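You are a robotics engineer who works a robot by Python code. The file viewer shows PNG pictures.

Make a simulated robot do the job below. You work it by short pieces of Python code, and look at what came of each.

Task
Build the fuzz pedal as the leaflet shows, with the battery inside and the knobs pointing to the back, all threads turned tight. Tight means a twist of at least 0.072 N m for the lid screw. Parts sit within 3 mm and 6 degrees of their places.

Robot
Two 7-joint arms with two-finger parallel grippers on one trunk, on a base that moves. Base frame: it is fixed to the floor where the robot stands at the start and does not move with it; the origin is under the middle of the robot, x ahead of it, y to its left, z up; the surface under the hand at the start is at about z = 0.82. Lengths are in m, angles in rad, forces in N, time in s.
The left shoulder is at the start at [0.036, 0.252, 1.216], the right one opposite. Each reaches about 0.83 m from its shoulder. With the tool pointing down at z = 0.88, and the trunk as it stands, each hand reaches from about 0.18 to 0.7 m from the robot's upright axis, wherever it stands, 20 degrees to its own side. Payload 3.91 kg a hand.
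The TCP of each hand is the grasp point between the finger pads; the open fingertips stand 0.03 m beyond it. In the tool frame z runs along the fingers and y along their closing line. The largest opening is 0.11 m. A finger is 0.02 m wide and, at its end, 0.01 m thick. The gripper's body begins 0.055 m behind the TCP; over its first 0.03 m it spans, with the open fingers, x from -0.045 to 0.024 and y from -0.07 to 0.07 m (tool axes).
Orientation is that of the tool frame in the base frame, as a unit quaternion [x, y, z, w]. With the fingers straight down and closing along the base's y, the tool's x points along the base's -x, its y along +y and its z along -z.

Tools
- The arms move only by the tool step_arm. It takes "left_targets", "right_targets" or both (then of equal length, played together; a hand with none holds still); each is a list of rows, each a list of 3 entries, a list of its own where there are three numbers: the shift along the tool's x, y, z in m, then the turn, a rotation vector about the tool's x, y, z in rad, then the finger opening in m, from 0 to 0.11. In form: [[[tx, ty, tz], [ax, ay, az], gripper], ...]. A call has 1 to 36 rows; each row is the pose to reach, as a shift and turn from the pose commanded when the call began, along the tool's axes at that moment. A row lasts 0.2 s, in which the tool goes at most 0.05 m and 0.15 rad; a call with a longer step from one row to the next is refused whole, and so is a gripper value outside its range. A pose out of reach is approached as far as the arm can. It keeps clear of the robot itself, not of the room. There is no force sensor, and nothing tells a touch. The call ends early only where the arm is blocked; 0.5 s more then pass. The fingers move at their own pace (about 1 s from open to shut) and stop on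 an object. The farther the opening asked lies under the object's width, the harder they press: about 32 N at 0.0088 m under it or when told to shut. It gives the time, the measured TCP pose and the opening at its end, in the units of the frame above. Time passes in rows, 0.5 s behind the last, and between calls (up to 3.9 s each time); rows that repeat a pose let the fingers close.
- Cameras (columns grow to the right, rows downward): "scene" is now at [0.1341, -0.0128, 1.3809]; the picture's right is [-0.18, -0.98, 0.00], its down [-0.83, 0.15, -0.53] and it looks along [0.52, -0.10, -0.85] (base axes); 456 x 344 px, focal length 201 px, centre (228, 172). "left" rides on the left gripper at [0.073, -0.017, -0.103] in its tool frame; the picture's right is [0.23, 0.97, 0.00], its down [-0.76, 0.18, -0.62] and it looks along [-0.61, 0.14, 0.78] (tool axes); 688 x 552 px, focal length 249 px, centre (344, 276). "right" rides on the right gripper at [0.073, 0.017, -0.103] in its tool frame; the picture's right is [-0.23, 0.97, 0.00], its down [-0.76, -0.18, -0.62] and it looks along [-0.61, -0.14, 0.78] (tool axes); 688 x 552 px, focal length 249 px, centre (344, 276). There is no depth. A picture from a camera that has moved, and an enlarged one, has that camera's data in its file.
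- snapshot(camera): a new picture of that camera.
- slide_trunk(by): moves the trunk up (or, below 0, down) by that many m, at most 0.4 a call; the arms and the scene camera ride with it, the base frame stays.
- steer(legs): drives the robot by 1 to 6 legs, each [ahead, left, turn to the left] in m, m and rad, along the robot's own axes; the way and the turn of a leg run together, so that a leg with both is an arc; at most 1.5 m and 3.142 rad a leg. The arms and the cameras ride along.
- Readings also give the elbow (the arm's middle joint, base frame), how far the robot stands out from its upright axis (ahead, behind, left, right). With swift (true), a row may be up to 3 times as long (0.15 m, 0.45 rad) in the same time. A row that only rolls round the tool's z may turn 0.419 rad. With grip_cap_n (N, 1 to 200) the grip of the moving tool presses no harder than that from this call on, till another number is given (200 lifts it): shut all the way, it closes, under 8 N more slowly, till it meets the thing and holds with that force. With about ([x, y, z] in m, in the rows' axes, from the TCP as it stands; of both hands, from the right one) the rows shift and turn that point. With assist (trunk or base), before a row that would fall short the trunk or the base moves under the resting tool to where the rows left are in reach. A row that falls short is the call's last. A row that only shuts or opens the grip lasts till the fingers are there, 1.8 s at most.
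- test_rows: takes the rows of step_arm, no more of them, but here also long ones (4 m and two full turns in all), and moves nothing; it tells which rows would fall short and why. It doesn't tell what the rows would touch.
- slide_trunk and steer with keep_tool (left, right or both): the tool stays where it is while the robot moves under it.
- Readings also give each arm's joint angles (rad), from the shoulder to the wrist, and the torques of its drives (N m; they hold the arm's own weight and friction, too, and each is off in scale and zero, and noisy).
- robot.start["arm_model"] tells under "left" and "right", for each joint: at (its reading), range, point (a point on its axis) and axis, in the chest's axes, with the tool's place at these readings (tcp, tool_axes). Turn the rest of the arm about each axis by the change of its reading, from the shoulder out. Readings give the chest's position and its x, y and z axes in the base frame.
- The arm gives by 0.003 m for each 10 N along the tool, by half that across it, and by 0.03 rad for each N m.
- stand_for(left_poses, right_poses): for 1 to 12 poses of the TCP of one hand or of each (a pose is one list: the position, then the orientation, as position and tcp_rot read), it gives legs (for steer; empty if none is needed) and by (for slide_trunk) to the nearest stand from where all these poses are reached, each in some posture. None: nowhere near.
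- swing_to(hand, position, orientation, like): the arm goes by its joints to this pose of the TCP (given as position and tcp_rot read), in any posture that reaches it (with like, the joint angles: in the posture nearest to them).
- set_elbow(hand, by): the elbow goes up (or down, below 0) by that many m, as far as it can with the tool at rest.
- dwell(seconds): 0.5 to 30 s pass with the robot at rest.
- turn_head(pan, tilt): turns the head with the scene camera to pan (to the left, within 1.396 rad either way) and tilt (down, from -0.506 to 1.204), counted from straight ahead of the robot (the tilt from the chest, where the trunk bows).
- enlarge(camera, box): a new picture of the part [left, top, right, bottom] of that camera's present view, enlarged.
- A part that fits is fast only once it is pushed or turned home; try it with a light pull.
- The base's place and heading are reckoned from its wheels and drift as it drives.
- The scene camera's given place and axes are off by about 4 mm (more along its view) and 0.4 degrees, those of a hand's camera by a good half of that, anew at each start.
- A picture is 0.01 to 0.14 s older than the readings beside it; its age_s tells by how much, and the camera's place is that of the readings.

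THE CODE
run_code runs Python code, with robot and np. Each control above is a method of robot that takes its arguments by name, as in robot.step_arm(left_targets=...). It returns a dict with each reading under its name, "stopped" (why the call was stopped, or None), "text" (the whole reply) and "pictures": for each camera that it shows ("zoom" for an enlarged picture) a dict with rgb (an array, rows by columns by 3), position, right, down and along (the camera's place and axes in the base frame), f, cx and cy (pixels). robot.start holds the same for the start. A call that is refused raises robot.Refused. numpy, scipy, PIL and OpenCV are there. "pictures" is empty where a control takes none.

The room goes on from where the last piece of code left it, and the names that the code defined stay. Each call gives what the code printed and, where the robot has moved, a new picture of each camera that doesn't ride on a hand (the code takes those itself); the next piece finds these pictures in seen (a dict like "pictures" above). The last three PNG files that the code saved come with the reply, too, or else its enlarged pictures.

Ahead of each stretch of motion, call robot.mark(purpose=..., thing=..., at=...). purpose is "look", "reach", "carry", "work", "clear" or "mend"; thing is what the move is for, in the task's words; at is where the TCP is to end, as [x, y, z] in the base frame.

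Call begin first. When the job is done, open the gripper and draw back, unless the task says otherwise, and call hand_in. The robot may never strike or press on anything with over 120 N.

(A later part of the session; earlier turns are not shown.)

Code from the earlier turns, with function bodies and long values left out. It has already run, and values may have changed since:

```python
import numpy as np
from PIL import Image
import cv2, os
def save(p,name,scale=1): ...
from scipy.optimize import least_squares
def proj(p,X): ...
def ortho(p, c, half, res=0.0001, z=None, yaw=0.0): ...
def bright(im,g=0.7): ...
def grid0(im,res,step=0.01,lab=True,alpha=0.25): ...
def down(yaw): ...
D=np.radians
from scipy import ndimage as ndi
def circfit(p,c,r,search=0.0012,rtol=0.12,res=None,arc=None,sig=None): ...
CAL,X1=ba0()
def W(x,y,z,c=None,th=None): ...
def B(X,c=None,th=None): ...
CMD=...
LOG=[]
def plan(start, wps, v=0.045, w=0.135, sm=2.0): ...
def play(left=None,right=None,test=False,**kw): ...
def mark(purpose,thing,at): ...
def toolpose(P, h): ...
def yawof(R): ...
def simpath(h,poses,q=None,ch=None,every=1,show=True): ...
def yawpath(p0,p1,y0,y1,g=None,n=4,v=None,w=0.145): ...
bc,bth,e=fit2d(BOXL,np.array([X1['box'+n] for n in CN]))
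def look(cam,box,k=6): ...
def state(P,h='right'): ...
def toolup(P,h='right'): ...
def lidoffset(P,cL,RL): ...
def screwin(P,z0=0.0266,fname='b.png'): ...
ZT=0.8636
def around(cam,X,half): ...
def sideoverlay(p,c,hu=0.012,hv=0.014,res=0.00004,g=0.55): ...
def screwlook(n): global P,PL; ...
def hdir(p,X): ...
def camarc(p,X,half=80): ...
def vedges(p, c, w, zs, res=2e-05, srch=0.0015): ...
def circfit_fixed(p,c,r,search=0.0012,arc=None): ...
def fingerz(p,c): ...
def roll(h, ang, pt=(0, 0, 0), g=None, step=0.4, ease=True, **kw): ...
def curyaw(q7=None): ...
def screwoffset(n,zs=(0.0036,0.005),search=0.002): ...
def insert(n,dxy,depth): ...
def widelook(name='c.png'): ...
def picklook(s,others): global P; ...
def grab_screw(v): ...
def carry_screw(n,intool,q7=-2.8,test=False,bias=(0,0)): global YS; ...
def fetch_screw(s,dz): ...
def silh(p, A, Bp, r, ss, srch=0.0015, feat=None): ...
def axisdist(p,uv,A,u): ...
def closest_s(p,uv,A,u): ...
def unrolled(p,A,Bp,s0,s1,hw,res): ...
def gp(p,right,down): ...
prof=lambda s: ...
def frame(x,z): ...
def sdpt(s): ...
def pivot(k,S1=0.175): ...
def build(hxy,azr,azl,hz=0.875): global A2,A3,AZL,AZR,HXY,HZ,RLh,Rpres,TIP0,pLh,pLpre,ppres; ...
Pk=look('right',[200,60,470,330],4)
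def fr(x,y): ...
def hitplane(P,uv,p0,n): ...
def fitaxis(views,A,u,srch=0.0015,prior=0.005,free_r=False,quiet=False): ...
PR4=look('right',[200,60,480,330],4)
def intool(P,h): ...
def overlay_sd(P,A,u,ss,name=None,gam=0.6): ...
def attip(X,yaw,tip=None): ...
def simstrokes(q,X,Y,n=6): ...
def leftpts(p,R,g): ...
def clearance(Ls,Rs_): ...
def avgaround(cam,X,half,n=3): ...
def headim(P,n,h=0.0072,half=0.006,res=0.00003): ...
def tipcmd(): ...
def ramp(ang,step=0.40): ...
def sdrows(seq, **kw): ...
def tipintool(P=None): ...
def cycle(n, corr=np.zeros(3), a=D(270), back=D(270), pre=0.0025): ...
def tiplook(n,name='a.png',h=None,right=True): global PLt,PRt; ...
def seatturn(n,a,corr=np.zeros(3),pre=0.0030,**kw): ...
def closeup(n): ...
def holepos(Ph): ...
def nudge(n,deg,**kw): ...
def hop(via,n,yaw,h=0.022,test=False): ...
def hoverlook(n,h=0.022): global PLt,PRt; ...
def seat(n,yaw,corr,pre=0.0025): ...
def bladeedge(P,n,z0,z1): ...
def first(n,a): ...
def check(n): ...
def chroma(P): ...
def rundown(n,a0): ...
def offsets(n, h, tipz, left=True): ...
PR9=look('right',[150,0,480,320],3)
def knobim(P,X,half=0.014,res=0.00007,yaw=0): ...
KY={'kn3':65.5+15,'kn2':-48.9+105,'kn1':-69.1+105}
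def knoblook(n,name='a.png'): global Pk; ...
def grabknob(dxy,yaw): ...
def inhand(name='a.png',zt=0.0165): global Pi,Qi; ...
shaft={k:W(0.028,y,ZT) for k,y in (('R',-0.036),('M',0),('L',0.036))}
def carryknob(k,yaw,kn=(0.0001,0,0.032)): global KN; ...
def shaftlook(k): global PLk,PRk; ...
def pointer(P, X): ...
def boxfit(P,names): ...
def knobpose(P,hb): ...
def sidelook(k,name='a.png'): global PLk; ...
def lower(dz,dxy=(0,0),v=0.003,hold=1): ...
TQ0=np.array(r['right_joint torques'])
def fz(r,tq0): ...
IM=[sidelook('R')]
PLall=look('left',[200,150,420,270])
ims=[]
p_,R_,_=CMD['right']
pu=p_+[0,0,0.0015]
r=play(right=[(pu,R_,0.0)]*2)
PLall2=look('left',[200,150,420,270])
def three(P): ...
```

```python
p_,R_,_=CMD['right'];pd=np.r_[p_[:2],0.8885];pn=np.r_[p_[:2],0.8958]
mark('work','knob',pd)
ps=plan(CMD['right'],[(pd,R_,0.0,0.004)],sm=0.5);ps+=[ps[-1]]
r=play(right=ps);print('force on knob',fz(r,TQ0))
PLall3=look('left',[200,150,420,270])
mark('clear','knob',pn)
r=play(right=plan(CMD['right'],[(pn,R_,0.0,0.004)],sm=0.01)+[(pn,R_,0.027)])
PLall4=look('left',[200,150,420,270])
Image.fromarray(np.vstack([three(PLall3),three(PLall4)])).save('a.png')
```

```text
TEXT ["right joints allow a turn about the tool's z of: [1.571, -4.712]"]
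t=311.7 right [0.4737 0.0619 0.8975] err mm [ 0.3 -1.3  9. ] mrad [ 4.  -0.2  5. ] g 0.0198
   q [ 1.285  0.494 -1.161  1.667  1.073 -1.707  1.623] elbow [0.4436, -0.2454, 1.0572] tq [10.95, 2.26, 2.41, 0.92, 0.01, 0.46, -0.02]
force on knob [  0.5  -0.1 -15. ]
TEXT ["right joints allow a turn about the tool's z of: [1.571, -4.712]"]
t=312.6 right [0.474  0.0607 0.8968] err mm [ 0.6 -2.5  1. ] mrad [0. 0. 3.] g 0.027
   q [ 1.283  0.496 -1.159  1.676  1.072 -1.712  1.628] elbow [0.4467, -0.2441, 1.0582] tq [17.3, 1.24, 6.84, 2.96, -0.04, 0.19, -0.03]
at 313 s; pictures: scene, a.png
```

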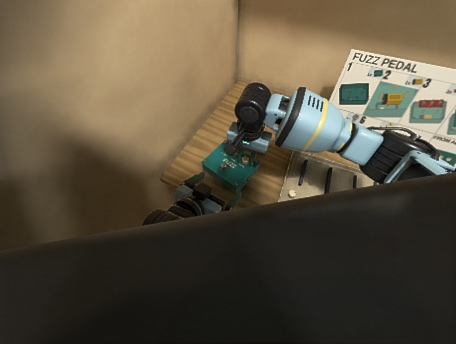

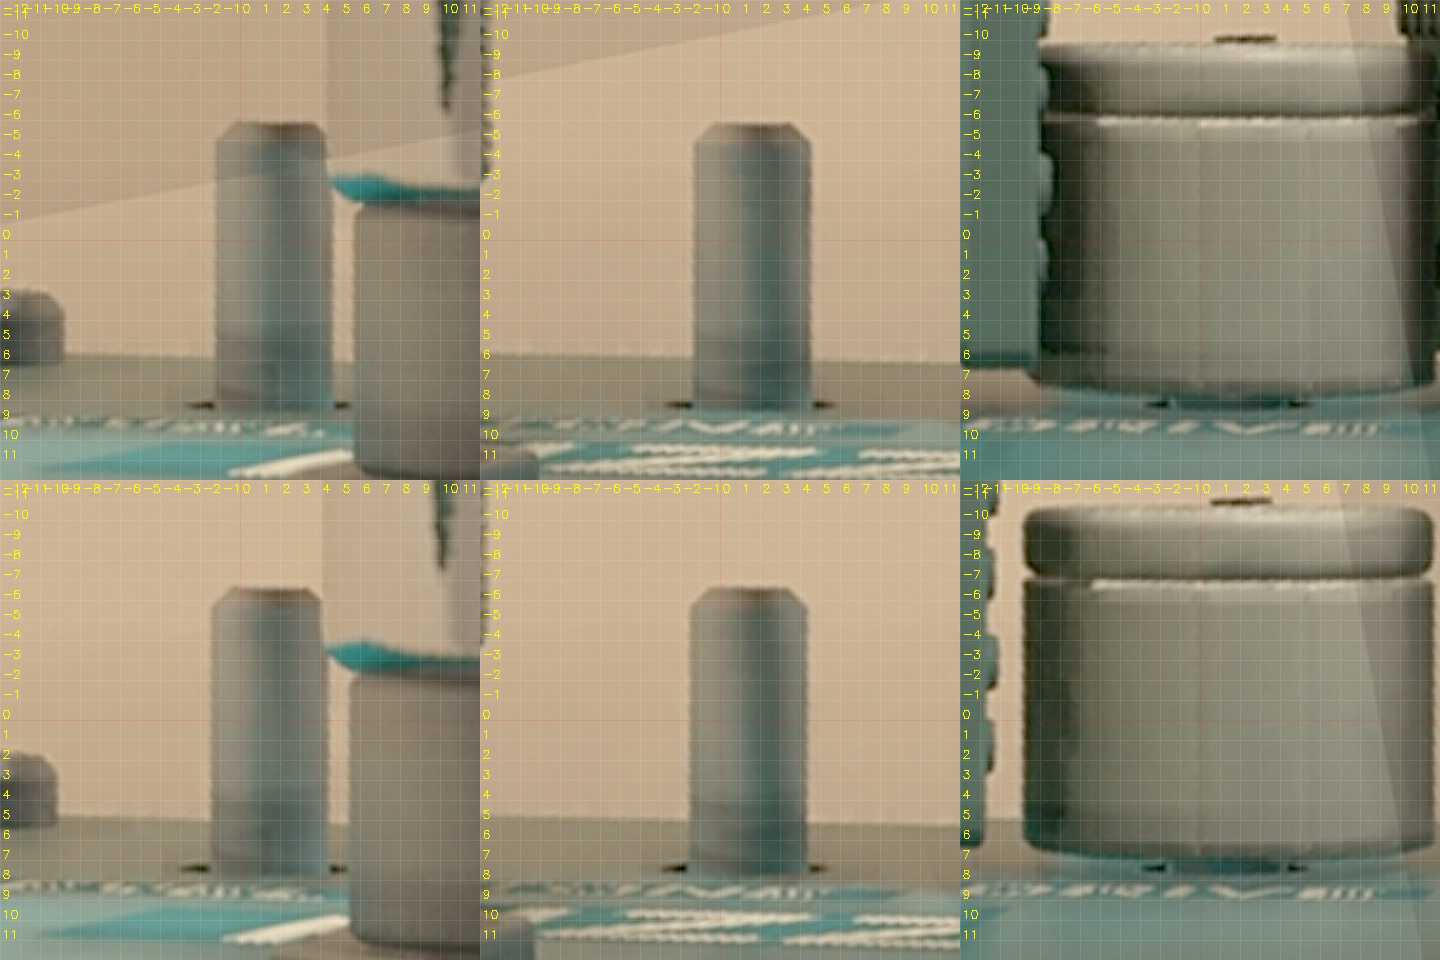

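```python
im=grid0(bright(ortho(PR4,[0.43,-0.10,0.839],0.05,0.00015,yaw=0),0.7),0.00015,0.005,alpha=0.15)
im2=grid0(bright(ortho(PR9,[0.43,-0.11,0.839],0.05,0.00015,yaw=0),0.7),0.00015,0.005,alpha=0.15)
Ps_=around('scene',[0.43,-0.11,0.839],35)
im3=grid0(bright(ortho(Ps_,[0.43,-0.11,0.839],0.05,0.00015,yaw=0),0.9),0.00015,0.005,alpha=0.15)
Image.fromarray(np.hstack([im2,im3])).save('a.png')
```

```text
at 313 s; pictures: a.png
```

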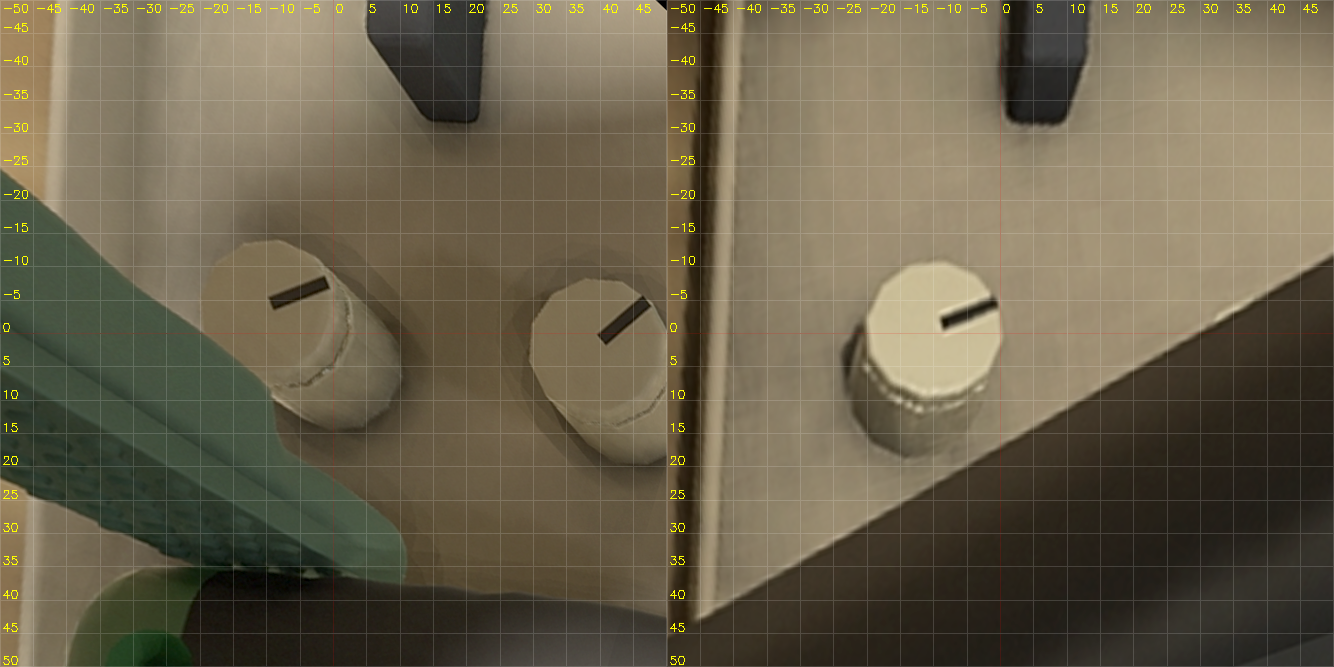

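```python
X1['kn1']=np.array([0.4323,-0.1003,0.8396]);X1['kn2']=np.array([0.4268,-0.1495,0.8396])
def fetchknob(n):
    hk=np.r_[X1[n][:2],0.882];p_=CMD['right'][0];y0=D(yawof(CMD['right'][1]));up_=np.r_[p_[:2],0.932];ab=hk+[0,0,0.035]
    ps=plan(CMD['right'],[(p_+[0,0,0.018],None,0.027,0.014),(up_,None,0.027,0.025)]+yawpath(up_,ab,y0,D(KY[n]),0.030,2,None,0.14)+[(hk,down(D(KY[n])),0.030,0.02)])
    simpath('right',ps,every=6);mark('reach','knob',hk)
    return play(right=ps)
def knobfit(P,n):
    # top outline on the side that faces away from the camera, pointer from the bar
    X=X1[n];d=P['position']-X;a0=np.arctan2(d[0],d[1])
    Xc,rr,v=circfit(P,X,0.0101,search=0.003,rtol=0.01,arc=(a0-2.0,a0+2.0));az=pointer(P,Xc)
    tp_,_=toolpose(P,'right');print('knob',Xc,round(rr*2000,2),'minus tcp',((Xc-tp_)[:2]*1000).round(2),'pointer',round(az,1));Image.fromarray(v).resize((300,300)).save('b.png');return (Xc-tp_)[:2],az
r=fetchknob('kn1');knoblook('kn1');dk,az=knobfit(Pk,'kn1')
```

```text
[ 1.29  0.49 -1.16  1.67  1.07 -1.72  1.64] elb [ 0.444 -0.242  1.058] gap 0.555 err 0.0
[ 1.22  0.88 -1.15  2.11  1.18 -1.69  1.18] elb [ 0.437 -0.37   1.086] gap 0.682 err 0.0
[ 1.13  0.99 -1.2   2.16  1.11 -1.56  0.99] elb [ 0.42  -0.408  1.087] gap 0.722 err 0.0
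TEXT ["right joints allow a turn about the tool's z of: [2.094, -4.014]"]
t=315.2 right [ 0.433  -0.1003  0.8831] err mm [0.7 0.  1.1] mrad [ 1.3  2.5 -2.7] g 0.0299
   q [ 1.133  0.997 -1.19   2.159  1.115 -1.566  0.984] elbow [0.4211, -0.4096, 1.0862] tq [12.8, 6.08, 6.59, 2.29, 0.02, 0.24, -0.09]
tcp box [  45.17 -204.14  882.42] yaw 55.41 tilt [-1.8  1.4] minus cmd [ 0.84 -0.16  0.42]
knob [ 0.4295 -0.1002  0.8396] 20.34 minus tcp [-3.69  0.24] pointer -68.8
at 315 s; pictures: scene, a.png, b.png
```

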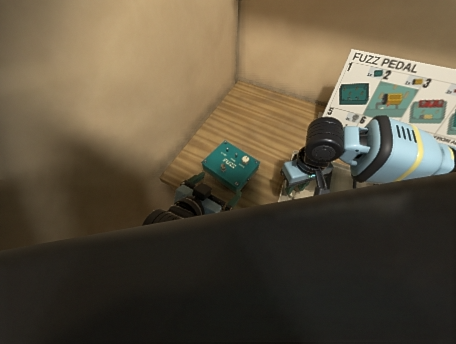

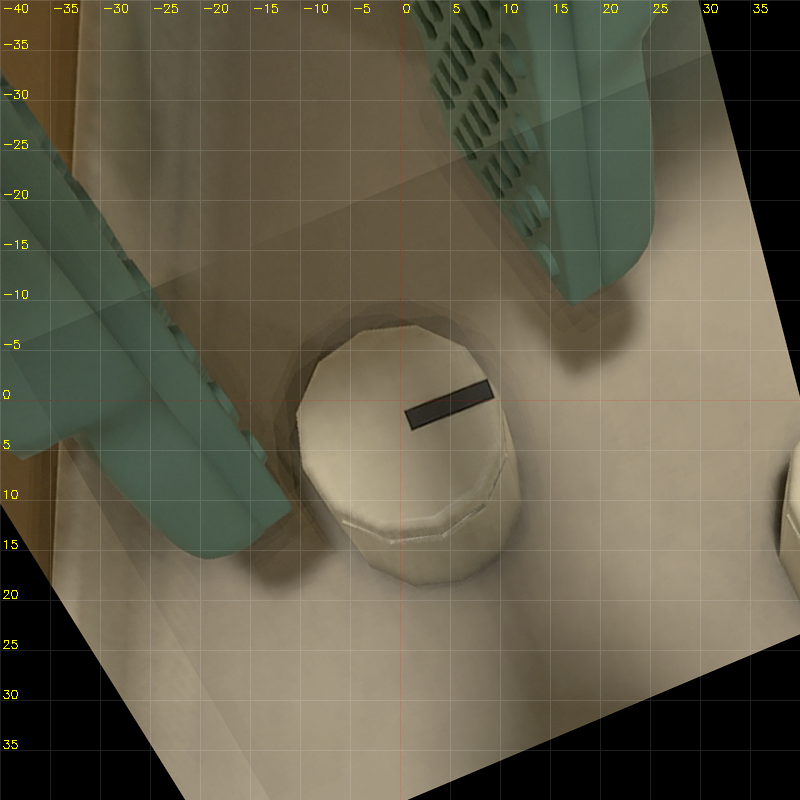

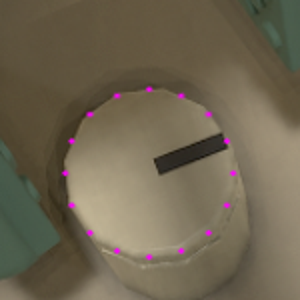

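```python
r=grabknob((-0.0035,0.0002),36.1)
def inhand(name='a.png',zt=0.0165):
    global Pi,Qi
    Pi=look('right',[280,140,410,285]);Qi=intool(Pi,'right');F=np.diag([1,-1,-1.])
    for k in ('position','right','down','along'):Qi[k]=F@Qi[k]
    im=grid0(bright(ortho(Qi,[0,0,-zt],0.02,0.00005,yaw=0),0.7),0.00005,0.001,alpha=0.08);Image.fromarray(im).save(name)
    az=pointer(Qi,np.array([0,0,-zt+0.001]));print('pointer minus yaw',(az+180+180)%360-180);return (az+180+180)%360-180
rel=inhand();tp_,_=state(Pi)
```

```text
TEXT ["right joints allow a turn about the tool's z of: [2.443, -4.014]"]
t=317.1 right [ 0.4289 -0.102   0.8552] err mm [ 0.1 -1.9  0. ] mrad [1.3 2.5 2.7] g 0.0196
   q [ 1.084  0.983 -1.218  2.131  1.054 -1.518  0.976] elbow [0.4142, -0.4066, 1.0746] tq [11.71, 5.55, 6.37, 3.29, -0.04, 0.14, 0.01]
pointer minus yaw -105.79141765269759
tcp box [  41.17 -206.6   855.63] yaw 55.75 tilt [-1.6  1.1] minus cmd [-0.25 -1.34  0.43]
at 317 s; pictures: scene, a.png
```

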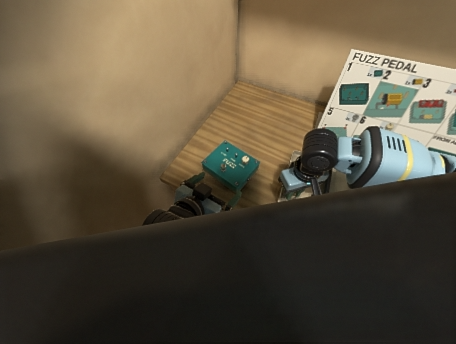

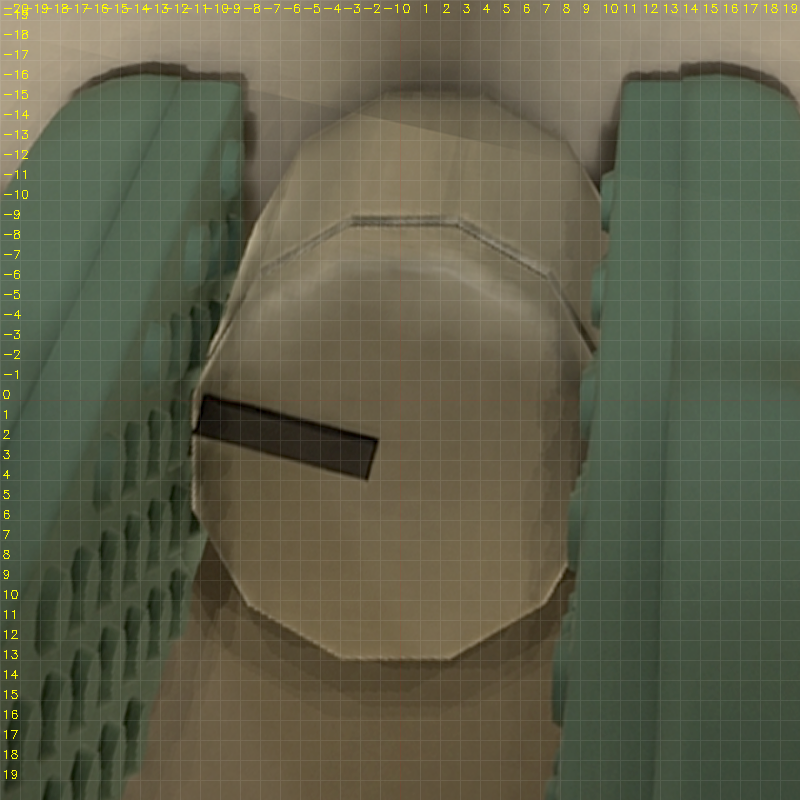

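```python
KB=np.array([0.0,-0.0008,0])
r=carryknob('L',85.7,(-0.0020,0,0.032))
shaftlook('L')
```

```text
[ 1.09  0.98 -1.22  2.13  1.06 -1.53  0.98] elb [ 0.415 -0.407  1.077] gap 0.722 err 0.0
[ 1.36  0.61 -1.24  1.81  1.18 -1.69  0.5 ] elb [ 0.457 -0.277  1.085] gap 0.587 err 0.0
[ 1.47  0.33 -1.3   1.38  1.18 -1.62  0.02] elb [ 0.452 -0.177  1.099] gap 0.488 err 0.0
TEXT ["right joints allow a turn about the tool's z of: [3.316, -2.967]"]
t=319.8 right [0.4987 0.1281 0.915 ] err mm [ 1.5 -0.7  0.9] mrad [-4.1  4.4 -2.8] g 0.0196
   q [ 1.473  0.323 -1.297  1.372  1.178 -1.634  0.016] elbow [0.4496, -0.1766, 1.0997] tq [20.0, -0.31, 6.83, 2.57, -0.12, 0.15, 0.04]
at 320 s; pictures: scene, a.png, b.png
```

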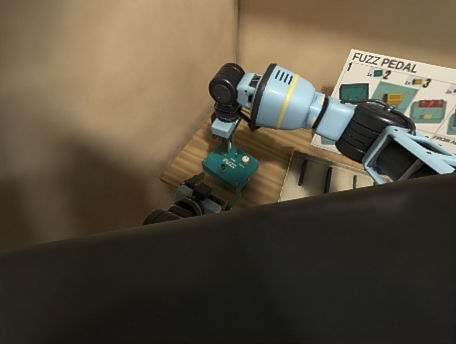

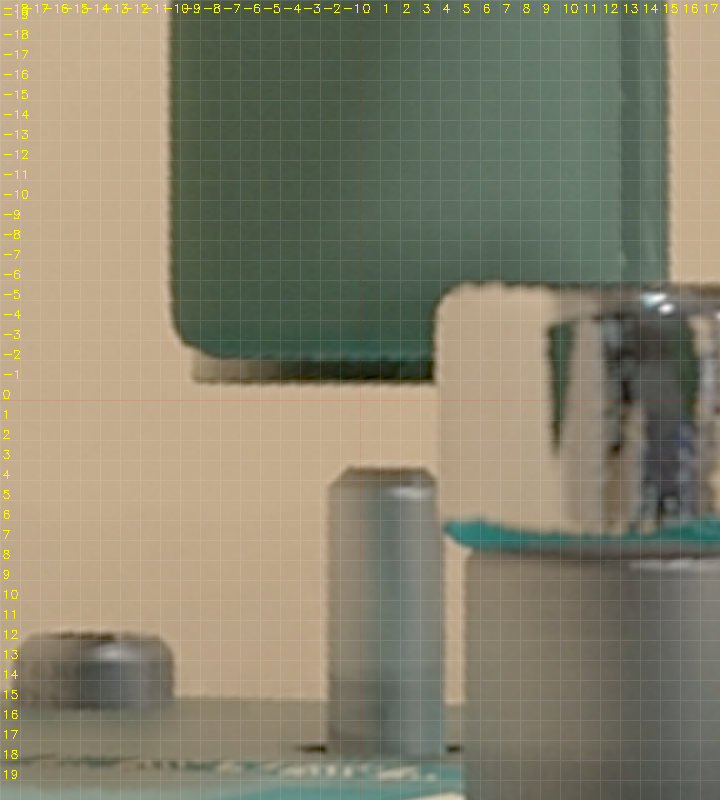

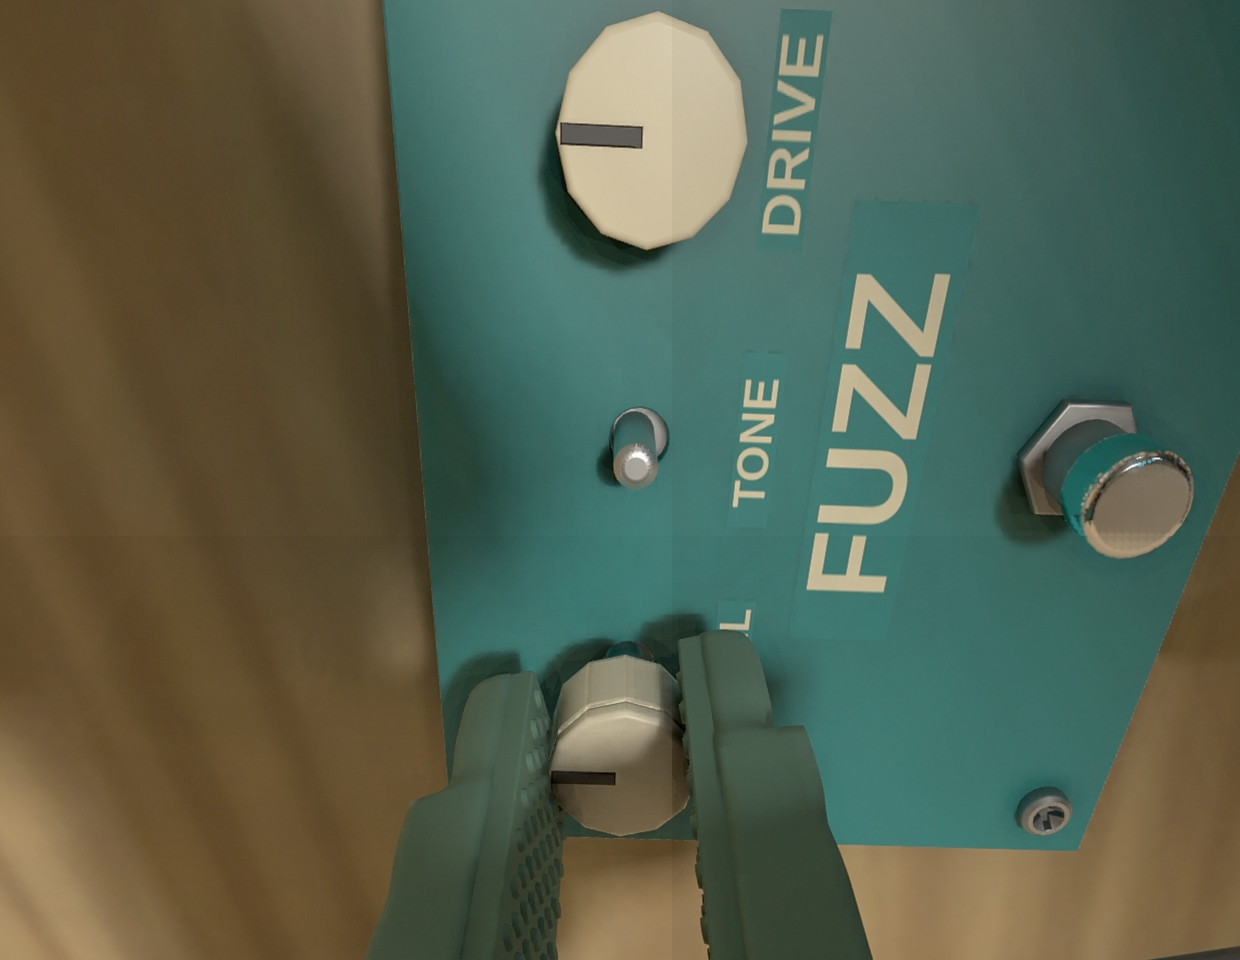

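```python
def lidedge(P,side,rng):
    # straight edge of the lid's top in box axes: returns offset and angle
    pts=[]
    for t in rng:
        k=np.arange(-0.004,0.004,0.00002)
        X=np.array([W(0.058+kk,t,ZT) if side=='back' else W(t,np.sign(1 if side=='left' else -1)*(0.0705+kk),ZT) for kk in k])
        uv=proj(P,X).astype(np.float32)-0.5
        if uv.min()<2 or uv[:,0].max()>P['rgb'].shape[1]-3 or uv[:,1].max()>P['rgb'].shape[0]-3:continue
        v=cv2.remap(P['rgb'],uv[None,:,0],uv[None,:,1],cv2.INTER_LINEAR)[0].astype(float)+5;f=(v[:,0]-v[:,2])/v.sum(1);g=ndi.gaussian_filter1d(f,8,order=1);pts.append((t,k[g.argmax()]))
    pts=np.array(pts);s=least_squares(lambda x:(x[0]+x[1]*pts[:,0]-pts[:,1])/0.00005,[0,0],loss='cauchy',x_scale=[0.001,0.01])
    ang=np.degrees(s.x[1])*(-1 if side in('back','right') else 1);print(side,'edge offset',round(s.x[0]*1000,2),'turn deg',round(ang,2),'n',int((np.abs(s.fun)<3).sum()),len(pts));return ang
ang=lidedge(PRk,'back',np.arange(-0.045,0.03,0.002));lidedge(PRk,'left',np.arange(-0.045,-0.012,0.002))
o=boxfit(PRk,['M','LF'])
Xr,rr,v=circfit(PRk,shaft['R']+[0,-0.001,0.0175],0.0101,search=0.002,rtol=0.01);print('knob R',(B(Xr)[:2]-[0.028,-0.036])*1000,rr*2000,'pointer',pointer(PRk,Xr+[0,0,0.0007])-np.degrees(bth))
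X,az=knobpose(PRk,0.0183);print('knob in box',(B(X)[:2]-[0.028,0.036])*1000,'pointer - bth',az-np.degrees(bth))
```

```text
back edge offset 2.09 turn deg 0.09 n 38 38
left edge offset 2.2 turn deg 0.02 n 16 17
{'M': [0.56, -0.18], 'LF': [-0.25, -0.06]}
knob R [ 0.8152 -0.0521] 20.516920322030753 pointer -0.18413636619386153
knob bottom z over lid by this picture 0.019
knob in box [ 1.0674 -0.3248] pointer - bth 7.50041260989328
at 320 s; pictures: c.png
```

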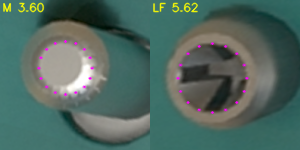

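```python
r=lower(0.012,(-0.00045,0.0003),hold=0);TQ0=np.array(r['right_joint torques'])
a=sidelook('L')
Pq=look('right',[250,50,440,290],4);tp_,tR_=toolpose(Pq,'right')
Image.fromarray(grid0(bright(ortho(Pq,np.r_[W(0.028,0,0)[:2],ZT+0.02],(0.018,0.052),0.00008,yaw=bth),0.6),0.00008,0.005,alpha=0.15)).save('b.png')
```

```text
TEXT ["right joints allow a turn about the tool's z of: [3.316, -2.967]"]
t=321.0 right [0.4965 0.1274 0.9021] err mm [-0.4 -1.8  0. ] mrad [-4.2  1.6  5.7] g 0.0196
   q [ 1.456  0.321 -1.306  1.363  1.164 -1.613  0.005] elbow [0.4496, -0.1769, 1.0938] tq [20.04, 0.52, 6.89, 2.78, -0.12, 0.22, 0.0]
at 321 s; pictures: scene, a.png, b.png
```

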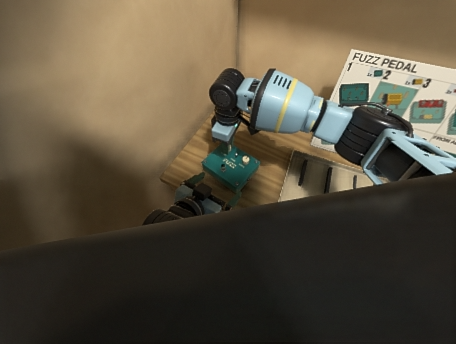

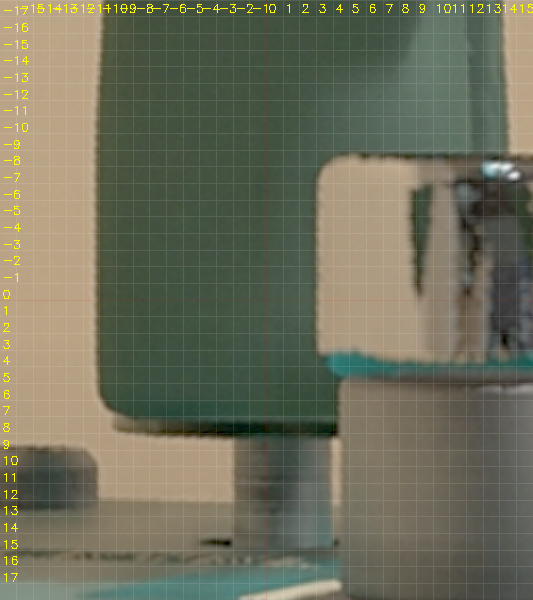

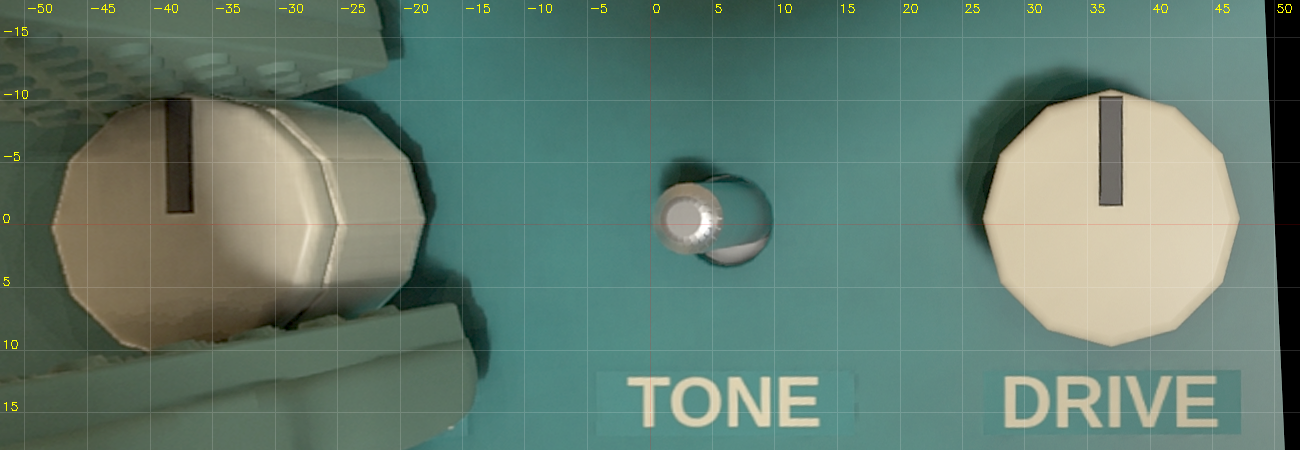

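```python
r=lower(CMD['right'][0][2]-0.8876,v=0.003);print('force on knob',fz(r,TQ0))
PLall5=look('left',[200,150,420,270]);Image.fromarray(three(PLall5)).save('a.png')
```

```text
TEXT ["right joints allow a turn about the tool's z of: [3.665, -2.967]"]
t=322.5 right [0.4965 0.1288 0.8953] err mm [-0.4 -0.4  7.7] mrad [-1.5 -1.4  1.5] g 0.0196
   q [ 1.461  0.318 -1.326  1.347  1.169 -1.59   0.002] elbow [0.4491, -0.1734, 1.0937] tq [11.62, -0.25, 1.79, 0.45, -0.1, 1.05, 0.02]
force on knob [  0.8   4.9 -19.2]
at 323 s; pictures: scene, a.png
```

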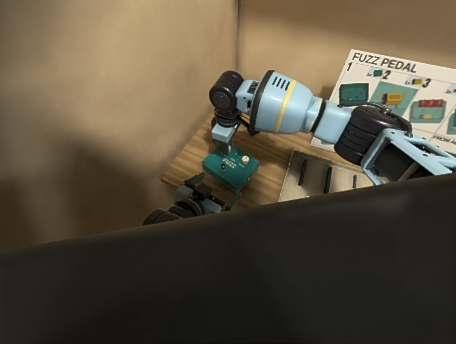

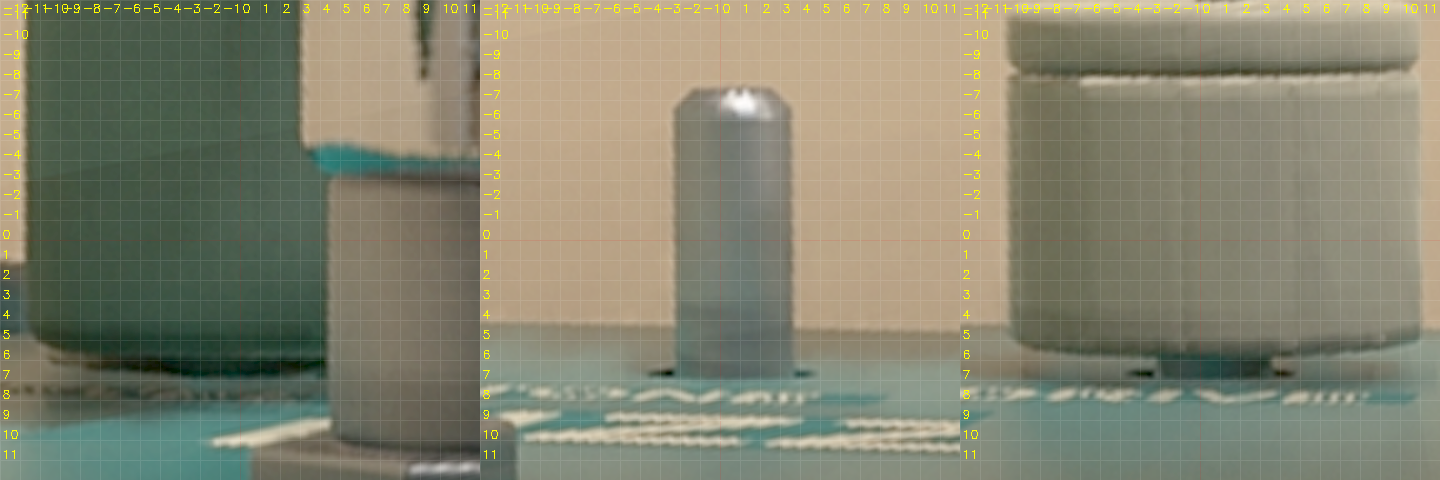

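```python
p_,R_,_=CMD['right'];pn=np.r_[p_[:2],0.8958]
mark('clear','knob',pn)
r=play(right=plan(CMD['right'],[(pn,R_,0.0,0.004)],sm=0.01)+[(pn,R_,0.027)])
r=fetchknob('kn2');knoblook('kn2');dk,az=knobfit(Pk,'kn2')
PLall6=look('left',[200,150,420,270]);Image.fromarray(three(PLall6)).save('c.png')
```

```text
TEXT ["right joints allow a turn about the tool's z of: [3.491, -2.967]"]
t=323.7 right [0.4969 0.1296 0.896 ] err mm [-0.   0.4  0.2] mrad [-2.8  0.1  1.5] g 0.0267
   q [ 1.461  0.319 -1.326  1.354  1.169 -1.592  0.007] elbow [0.4504, -0.1754, 1.093] tq [19.46, 0.28, 7.04, 2.38, 0.0, 0.21, -0.05]
[ 1.46  0.32 -1.32  1.37  1.17 -1.6   0.02] elb [ 0.451 -0.176  1.093] gap 0.488 err 0.0
[ 1.34  0.79 -1.24  1.99  1.21 -1.67  0.44] elb [ 0.454 -0.333  1.094] gap 0.643 err 0.0
[ 1.13  1.17 -1.24  2.26  1.13 -1.47  0.61] elb [ 0.404 -0.454  1.116] gap 0.77 err 0.0
TEXT ["right joints allow a turn about the tool's z of: [2.443, -3.665]"]
t=326.6 right [ 0.4252 -0.1514  0.8826] err mm [-1.6 -1.9  0.6] mrad [-0.1  4.5  1.8] g 0.0299
   q [ 1.11   1.173 -1.22   2.255  1.134 -1.473  0.595] elbow [0.4001, -0.4558, 1.1179] tq [10.35, 7.24, 6.1, 2.42, -0.09, 0.21, -0.08]
tcp box [  55.32 -253.73  883.09] yaw 75.78 tilt [-4.  -0.3] minus cmd [-0.7  -1.08  1.09]
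knob [ 0.4249 -0.1487  0.8396] 20.5 minus tcp [-1.19  1.86] pointer -48.8
at 327 s; pictures: scene, a.png, b.png, c.png
```

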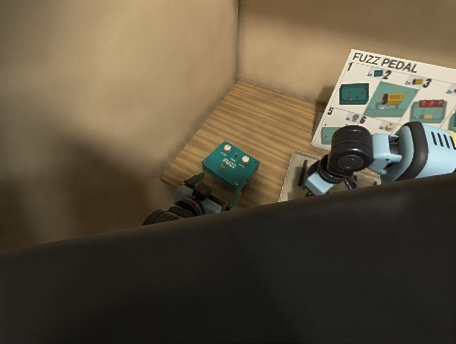

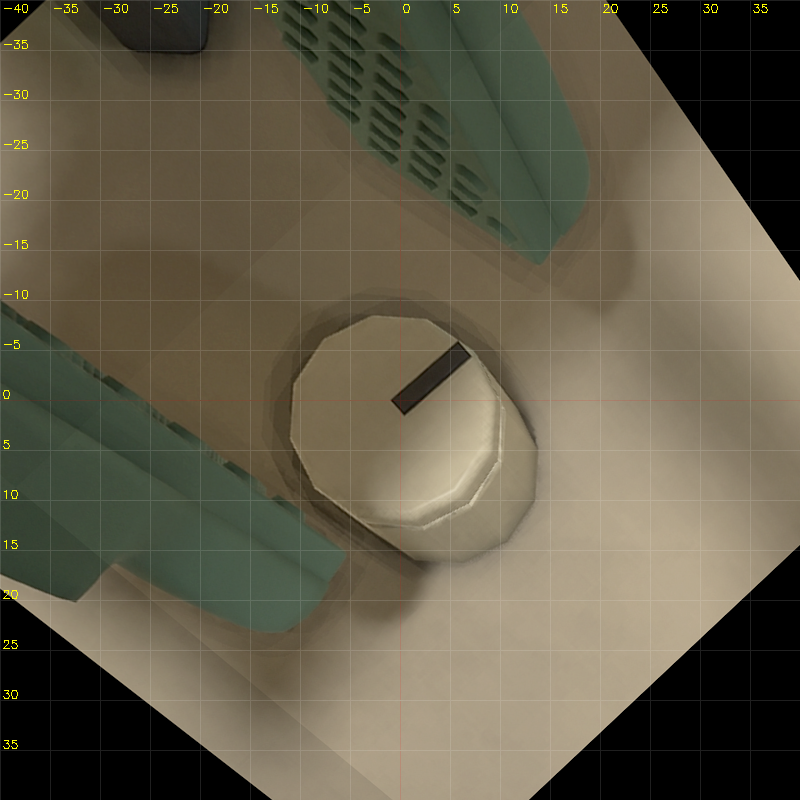

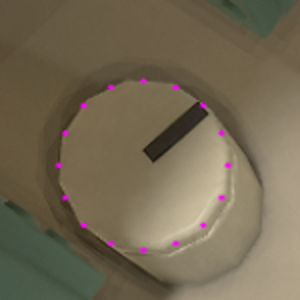

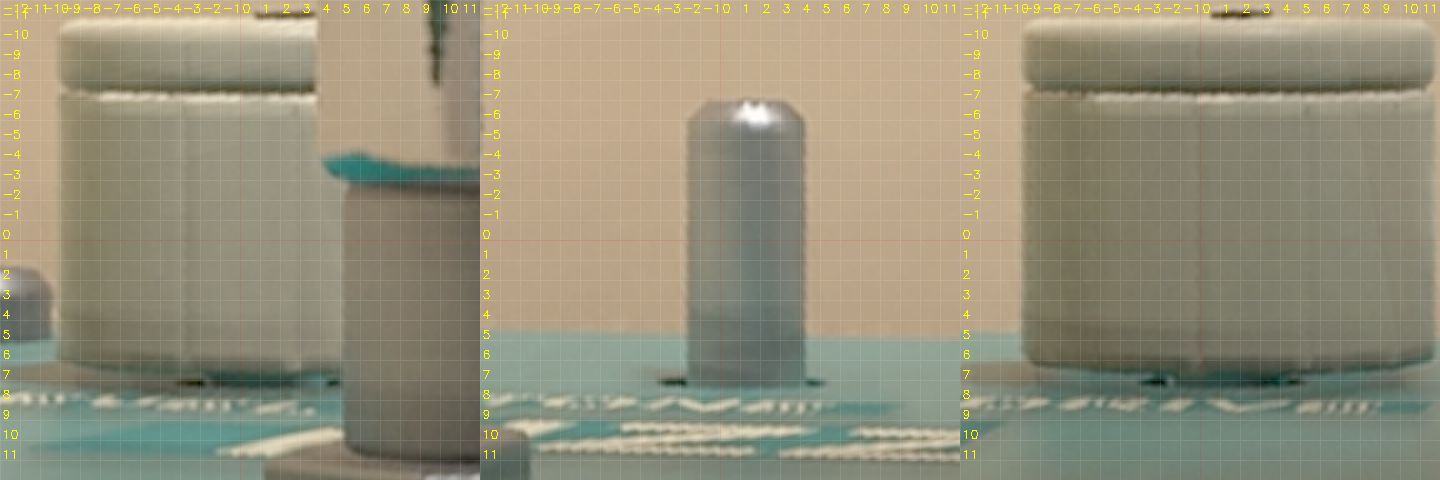

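```python
r=grabknob((-0.0010,0.0022),56.2)
rel=inhand();tp_,_=state(Pi)
```

```text
TEXT ["right joints allow a turn about the tool's z of: [2.443, -3.665]"]
t=328.5 right [ 0.4247 -0.1493  0.8551] err mm [-1.1 -2.  -0.1] mrad [-2.8  5.3  0.1] g 0.0197
   q [ 1.087  1.141 -1.276  2.203  1.075 -1.419  0.592] elbow [0.402, -0.4491, 1.1039] tq [10.74, 7.15, 5.48, 2.57, 0.07, 0.16, -0.07]
pointer minus yaw -104.00040506040858
tcp box [  53.63 -252.83  855.52] yaw 75.75 tilt [-5.  -2.2] minus cmd [-0.99 -1.87  0.32]
at 329 s; pictures: scene, a.png
```

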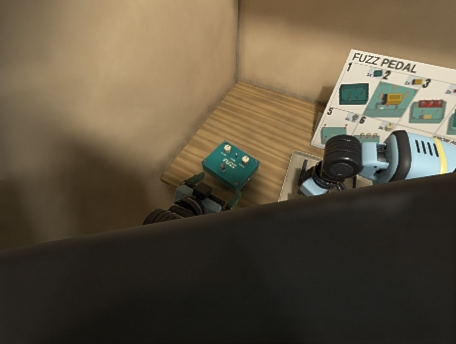

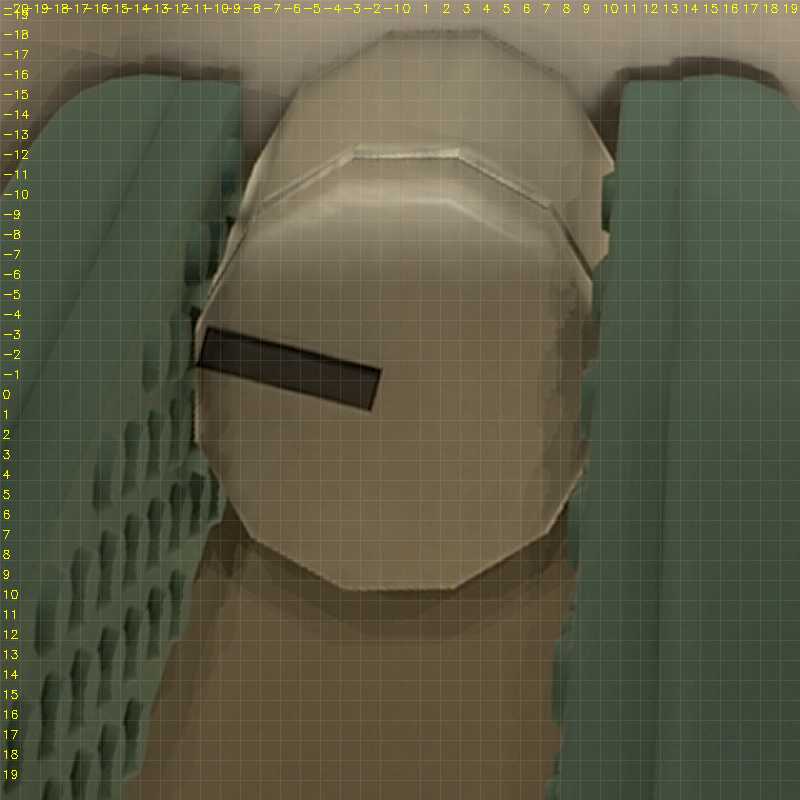

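```python
KB=np.array([0.0,-0.0008,0]);KN=np.array([0.0013,0,0.032]);yaw=85.0
R_=down(D(yaw));hv=shaft['M']+KB+[0,0,0.0185]-R_.apply(KN);p_=CMD['right'][0];y0=D(yawof(CMD['right'][1]));up_=np.r_[p_[:2],0.905];ab=hv+[0,0,0.02]
ps=plan(CMD['right'],[(p_+[0,0,0.02],None,0.0,0.014),(up_,None,0.0,0.03)]+yawpath(up_,ab,y0,D(yaw),0.0,3,None,0.14)+[(hv,R_,0.0,0.012)])
rel_=[(B(p)[:2]*1000).round(0).tolist()+[round((p[2]-0.032-ZT)*1000,1)] for p,R,g in ps];print(rel_)
ok=all(z>24 for x,y,z in rel_ if -62<y<-8)
print(ok)
if ok:
    mark('carry','knob',hv);r=play(right=ps+[ps[-1]]);shaftlook('M')
```

```text
[[54.0, -251.0, np.float64(-36.9)], [54.0, -251.0, np.float64(-25.7)], [54.0, -247.0, np.float64(-6.0)], [51.0, -226.0, np.float64(10.1)], [47.0, -185.0, np.float64(17.0)], [43.0, -142.0, np.float64(22.0)], [38.0, -98.0, np.float64(27.0)], [34.0, -55.0, np.float64(32.1)], [30.0, -18.0, np.float64(34.6)], [28.0, -1.0, np.float64(29.5)], [28.0, 1.0, np.float64(21.5)], [28.0, 1.0, np.float64(18.5)]]
True
TEXT ["right joints allow a turn about the tool's z of: [3.142, -3.142]"]
t=331.4 right [0.4862 0.0961 0.914 ] err mm [ 0.8 -2.  -0.1] mrad [-5.5  3.1  3.8] g 0.0197
   q [ 1.445  0.424 -1.293  1.536  1.185 -1.649  0.08 ] elbow [0.453, -0.2113, 1.0959] tq [19.45, -0.02, 7.19, 1.74, 0.0, 0.09, 0.06]
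at 331 s; pictures: scene, a.png, b.png
```

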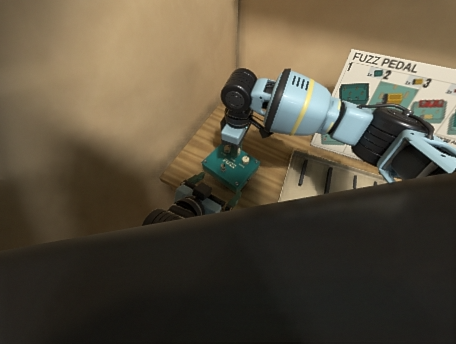

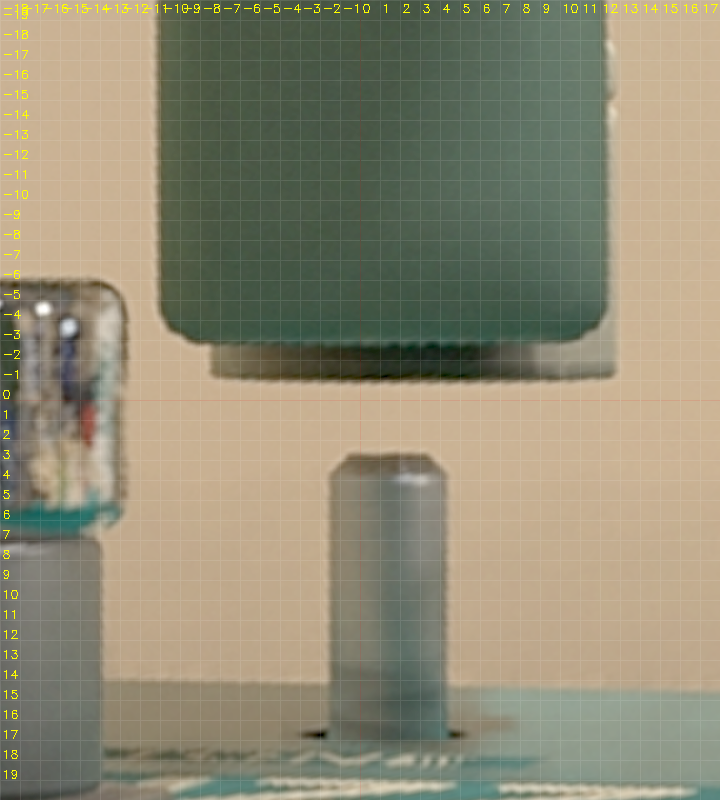

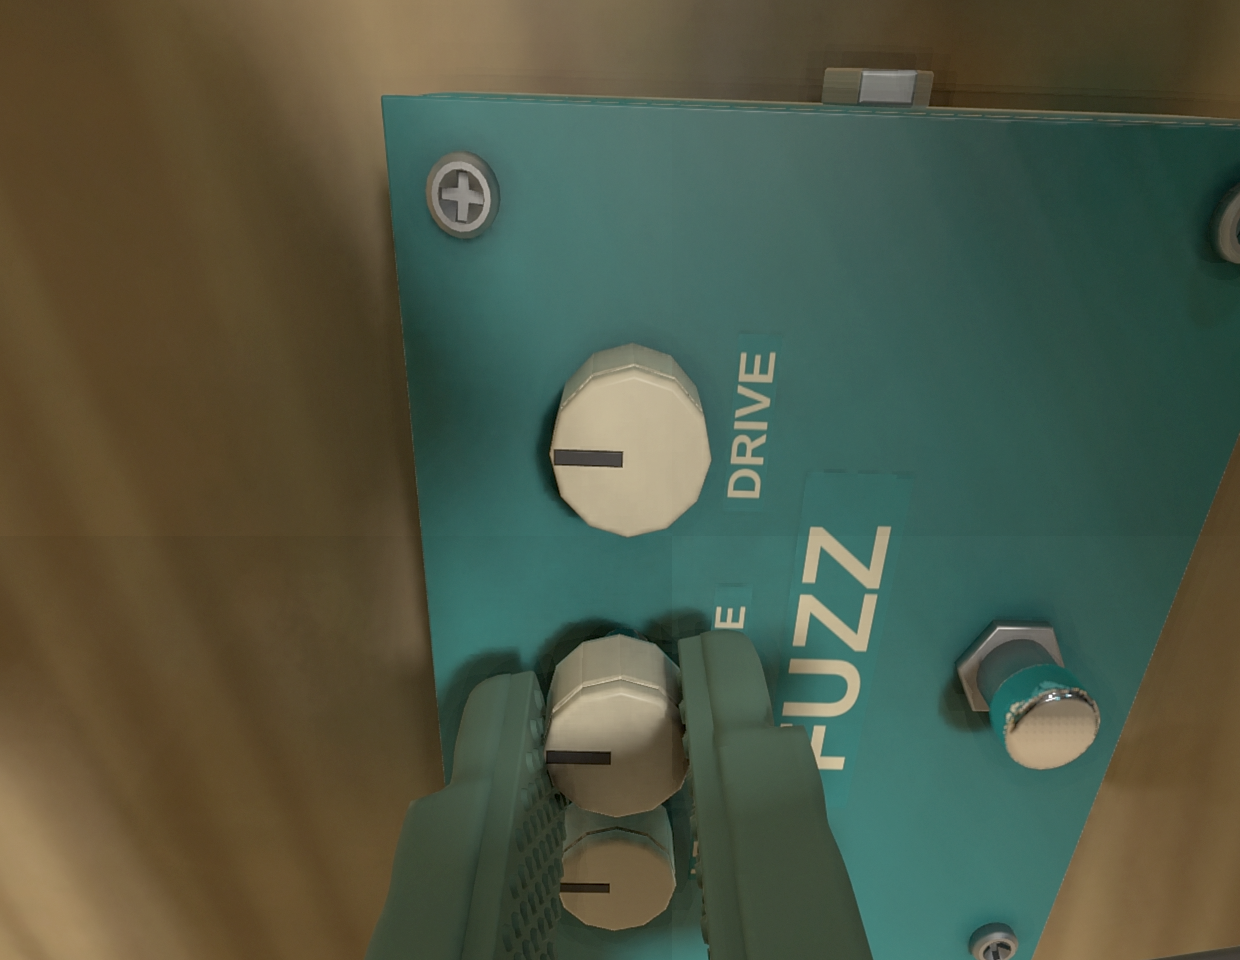

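```python
Xr,rr,v=circfit(PRk,shaft['R']+[0,-0.001,0.0175],0.0101,search=0.002,rtol=0.01);oR=(B(Xr)[:2]-[0.028,-0.036])*1000
Xl,rl,v2=circfit(PRk,shaft['L']+[0,-0.001,0.0175],0.0101,search=0.002,rtol=0.01);oL=(B(Xl)[:2]-[0.028,0.036])*1000
X,az=knobpose(PRk,0.0178);oK=(B(X)[:2]-[0.028,0])*1000
print(oR,rr*2000,oL,rl*2000,'knob',oK,'offset',oK-(oR+oL)/2,'pointer',az-np.degrees(bth))
Image.fromarray(grid0(bright(ortho(PRk,np.r_[W(0.028,0,0)[:2],ZT+0.0178],(0.018,0.052),0.00008,yaw=bth),0.6),0.00008,0.005,alpha=0.15)).save('b.png')
```

```text
knob bottom z over lid by this picture 0.0186
[ 0.5363 -0.1374] 20.438905825251254 [0.1258 0.2655] 20.248775830342254 knob [ 1.0823 -1.2818] offset [ 0.7513 -1.3458] pointer 0.5414685439484721
at 331 s; pictures: b.png
```

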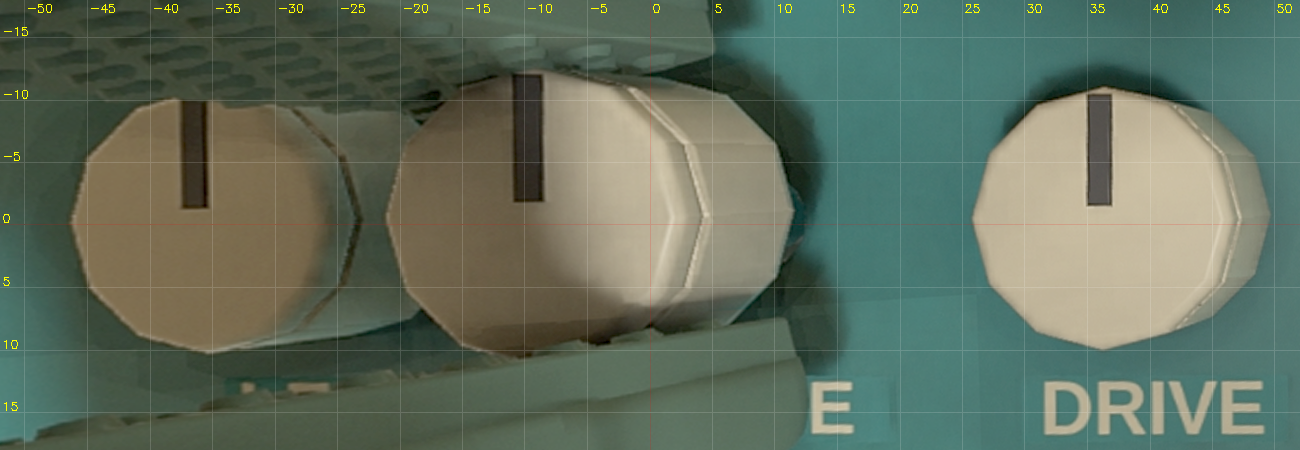

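```python
r=lower(0.012,(-0.00065,0.00115),v=0.0025,hold=0);TQ0=np.array(r['right_joint torques'])
a=sidelook('M')
```

```text
TEXT ["right joints allow a turn about the tool's z of: [3.142, -3.142]"]
t=332.9 right [0.4848 0.0987 0.9024] err mm [-0.4 -0.7  0.3] mrad [-5.5  3.1  3.8] g 0.0197
   q [ 1.429  0.414 -1.302  1.517  1.168 -1.63   0.075] elbow [0.4552, -0.2052, 1.0904] tq [19.16, 0.47, 7.2, 2.58, 0.02, 0.24, 0.01]
at 333 s; pictures: scene, a.png
```

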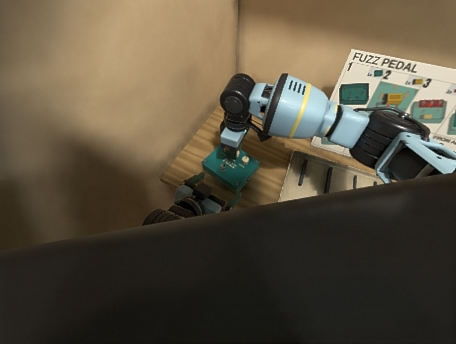

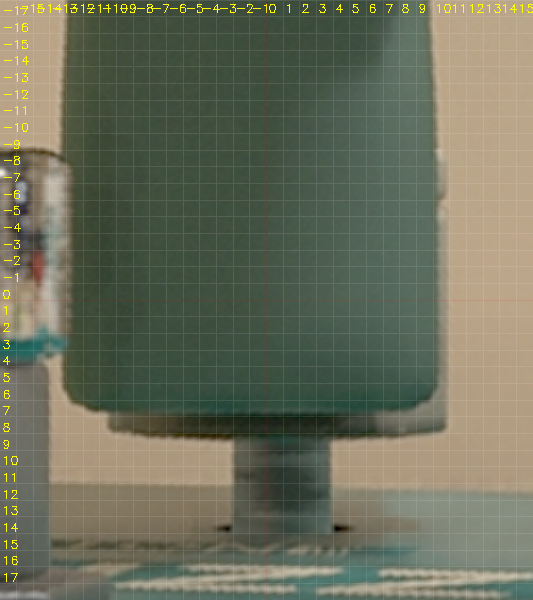

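```python
r=lower(CMD['right'][0][2]-0.8876,v=0.003);print('force on knob',fz(r,TQ0))
PLall7=look('left',[200,150,420,270]);Image.fromarray(three(PLall7)).save('a.png')
```

```text
TEXT ["right joints allow a turn about the tool's z of: [3.316, -3.142]"]
t=334.3 right [0.4859 0.0986 0.897 ] err mm [ 0.7 -0.8  9.4] mrad [-4.2  1.6  3.8] g 0.0197
   q [ 1.419  0.41  -1.304  1.503  1.159 -1.62   0.066] elbow [0.4525, -0.2096, 1.0867] tq [10.39, 0.1, 1.77, 0.04, -0.34, 1.03, 0.02]
force on knob [  1.2   4.5 -20.8]
at 334 s; pictures: scene, a.png
```

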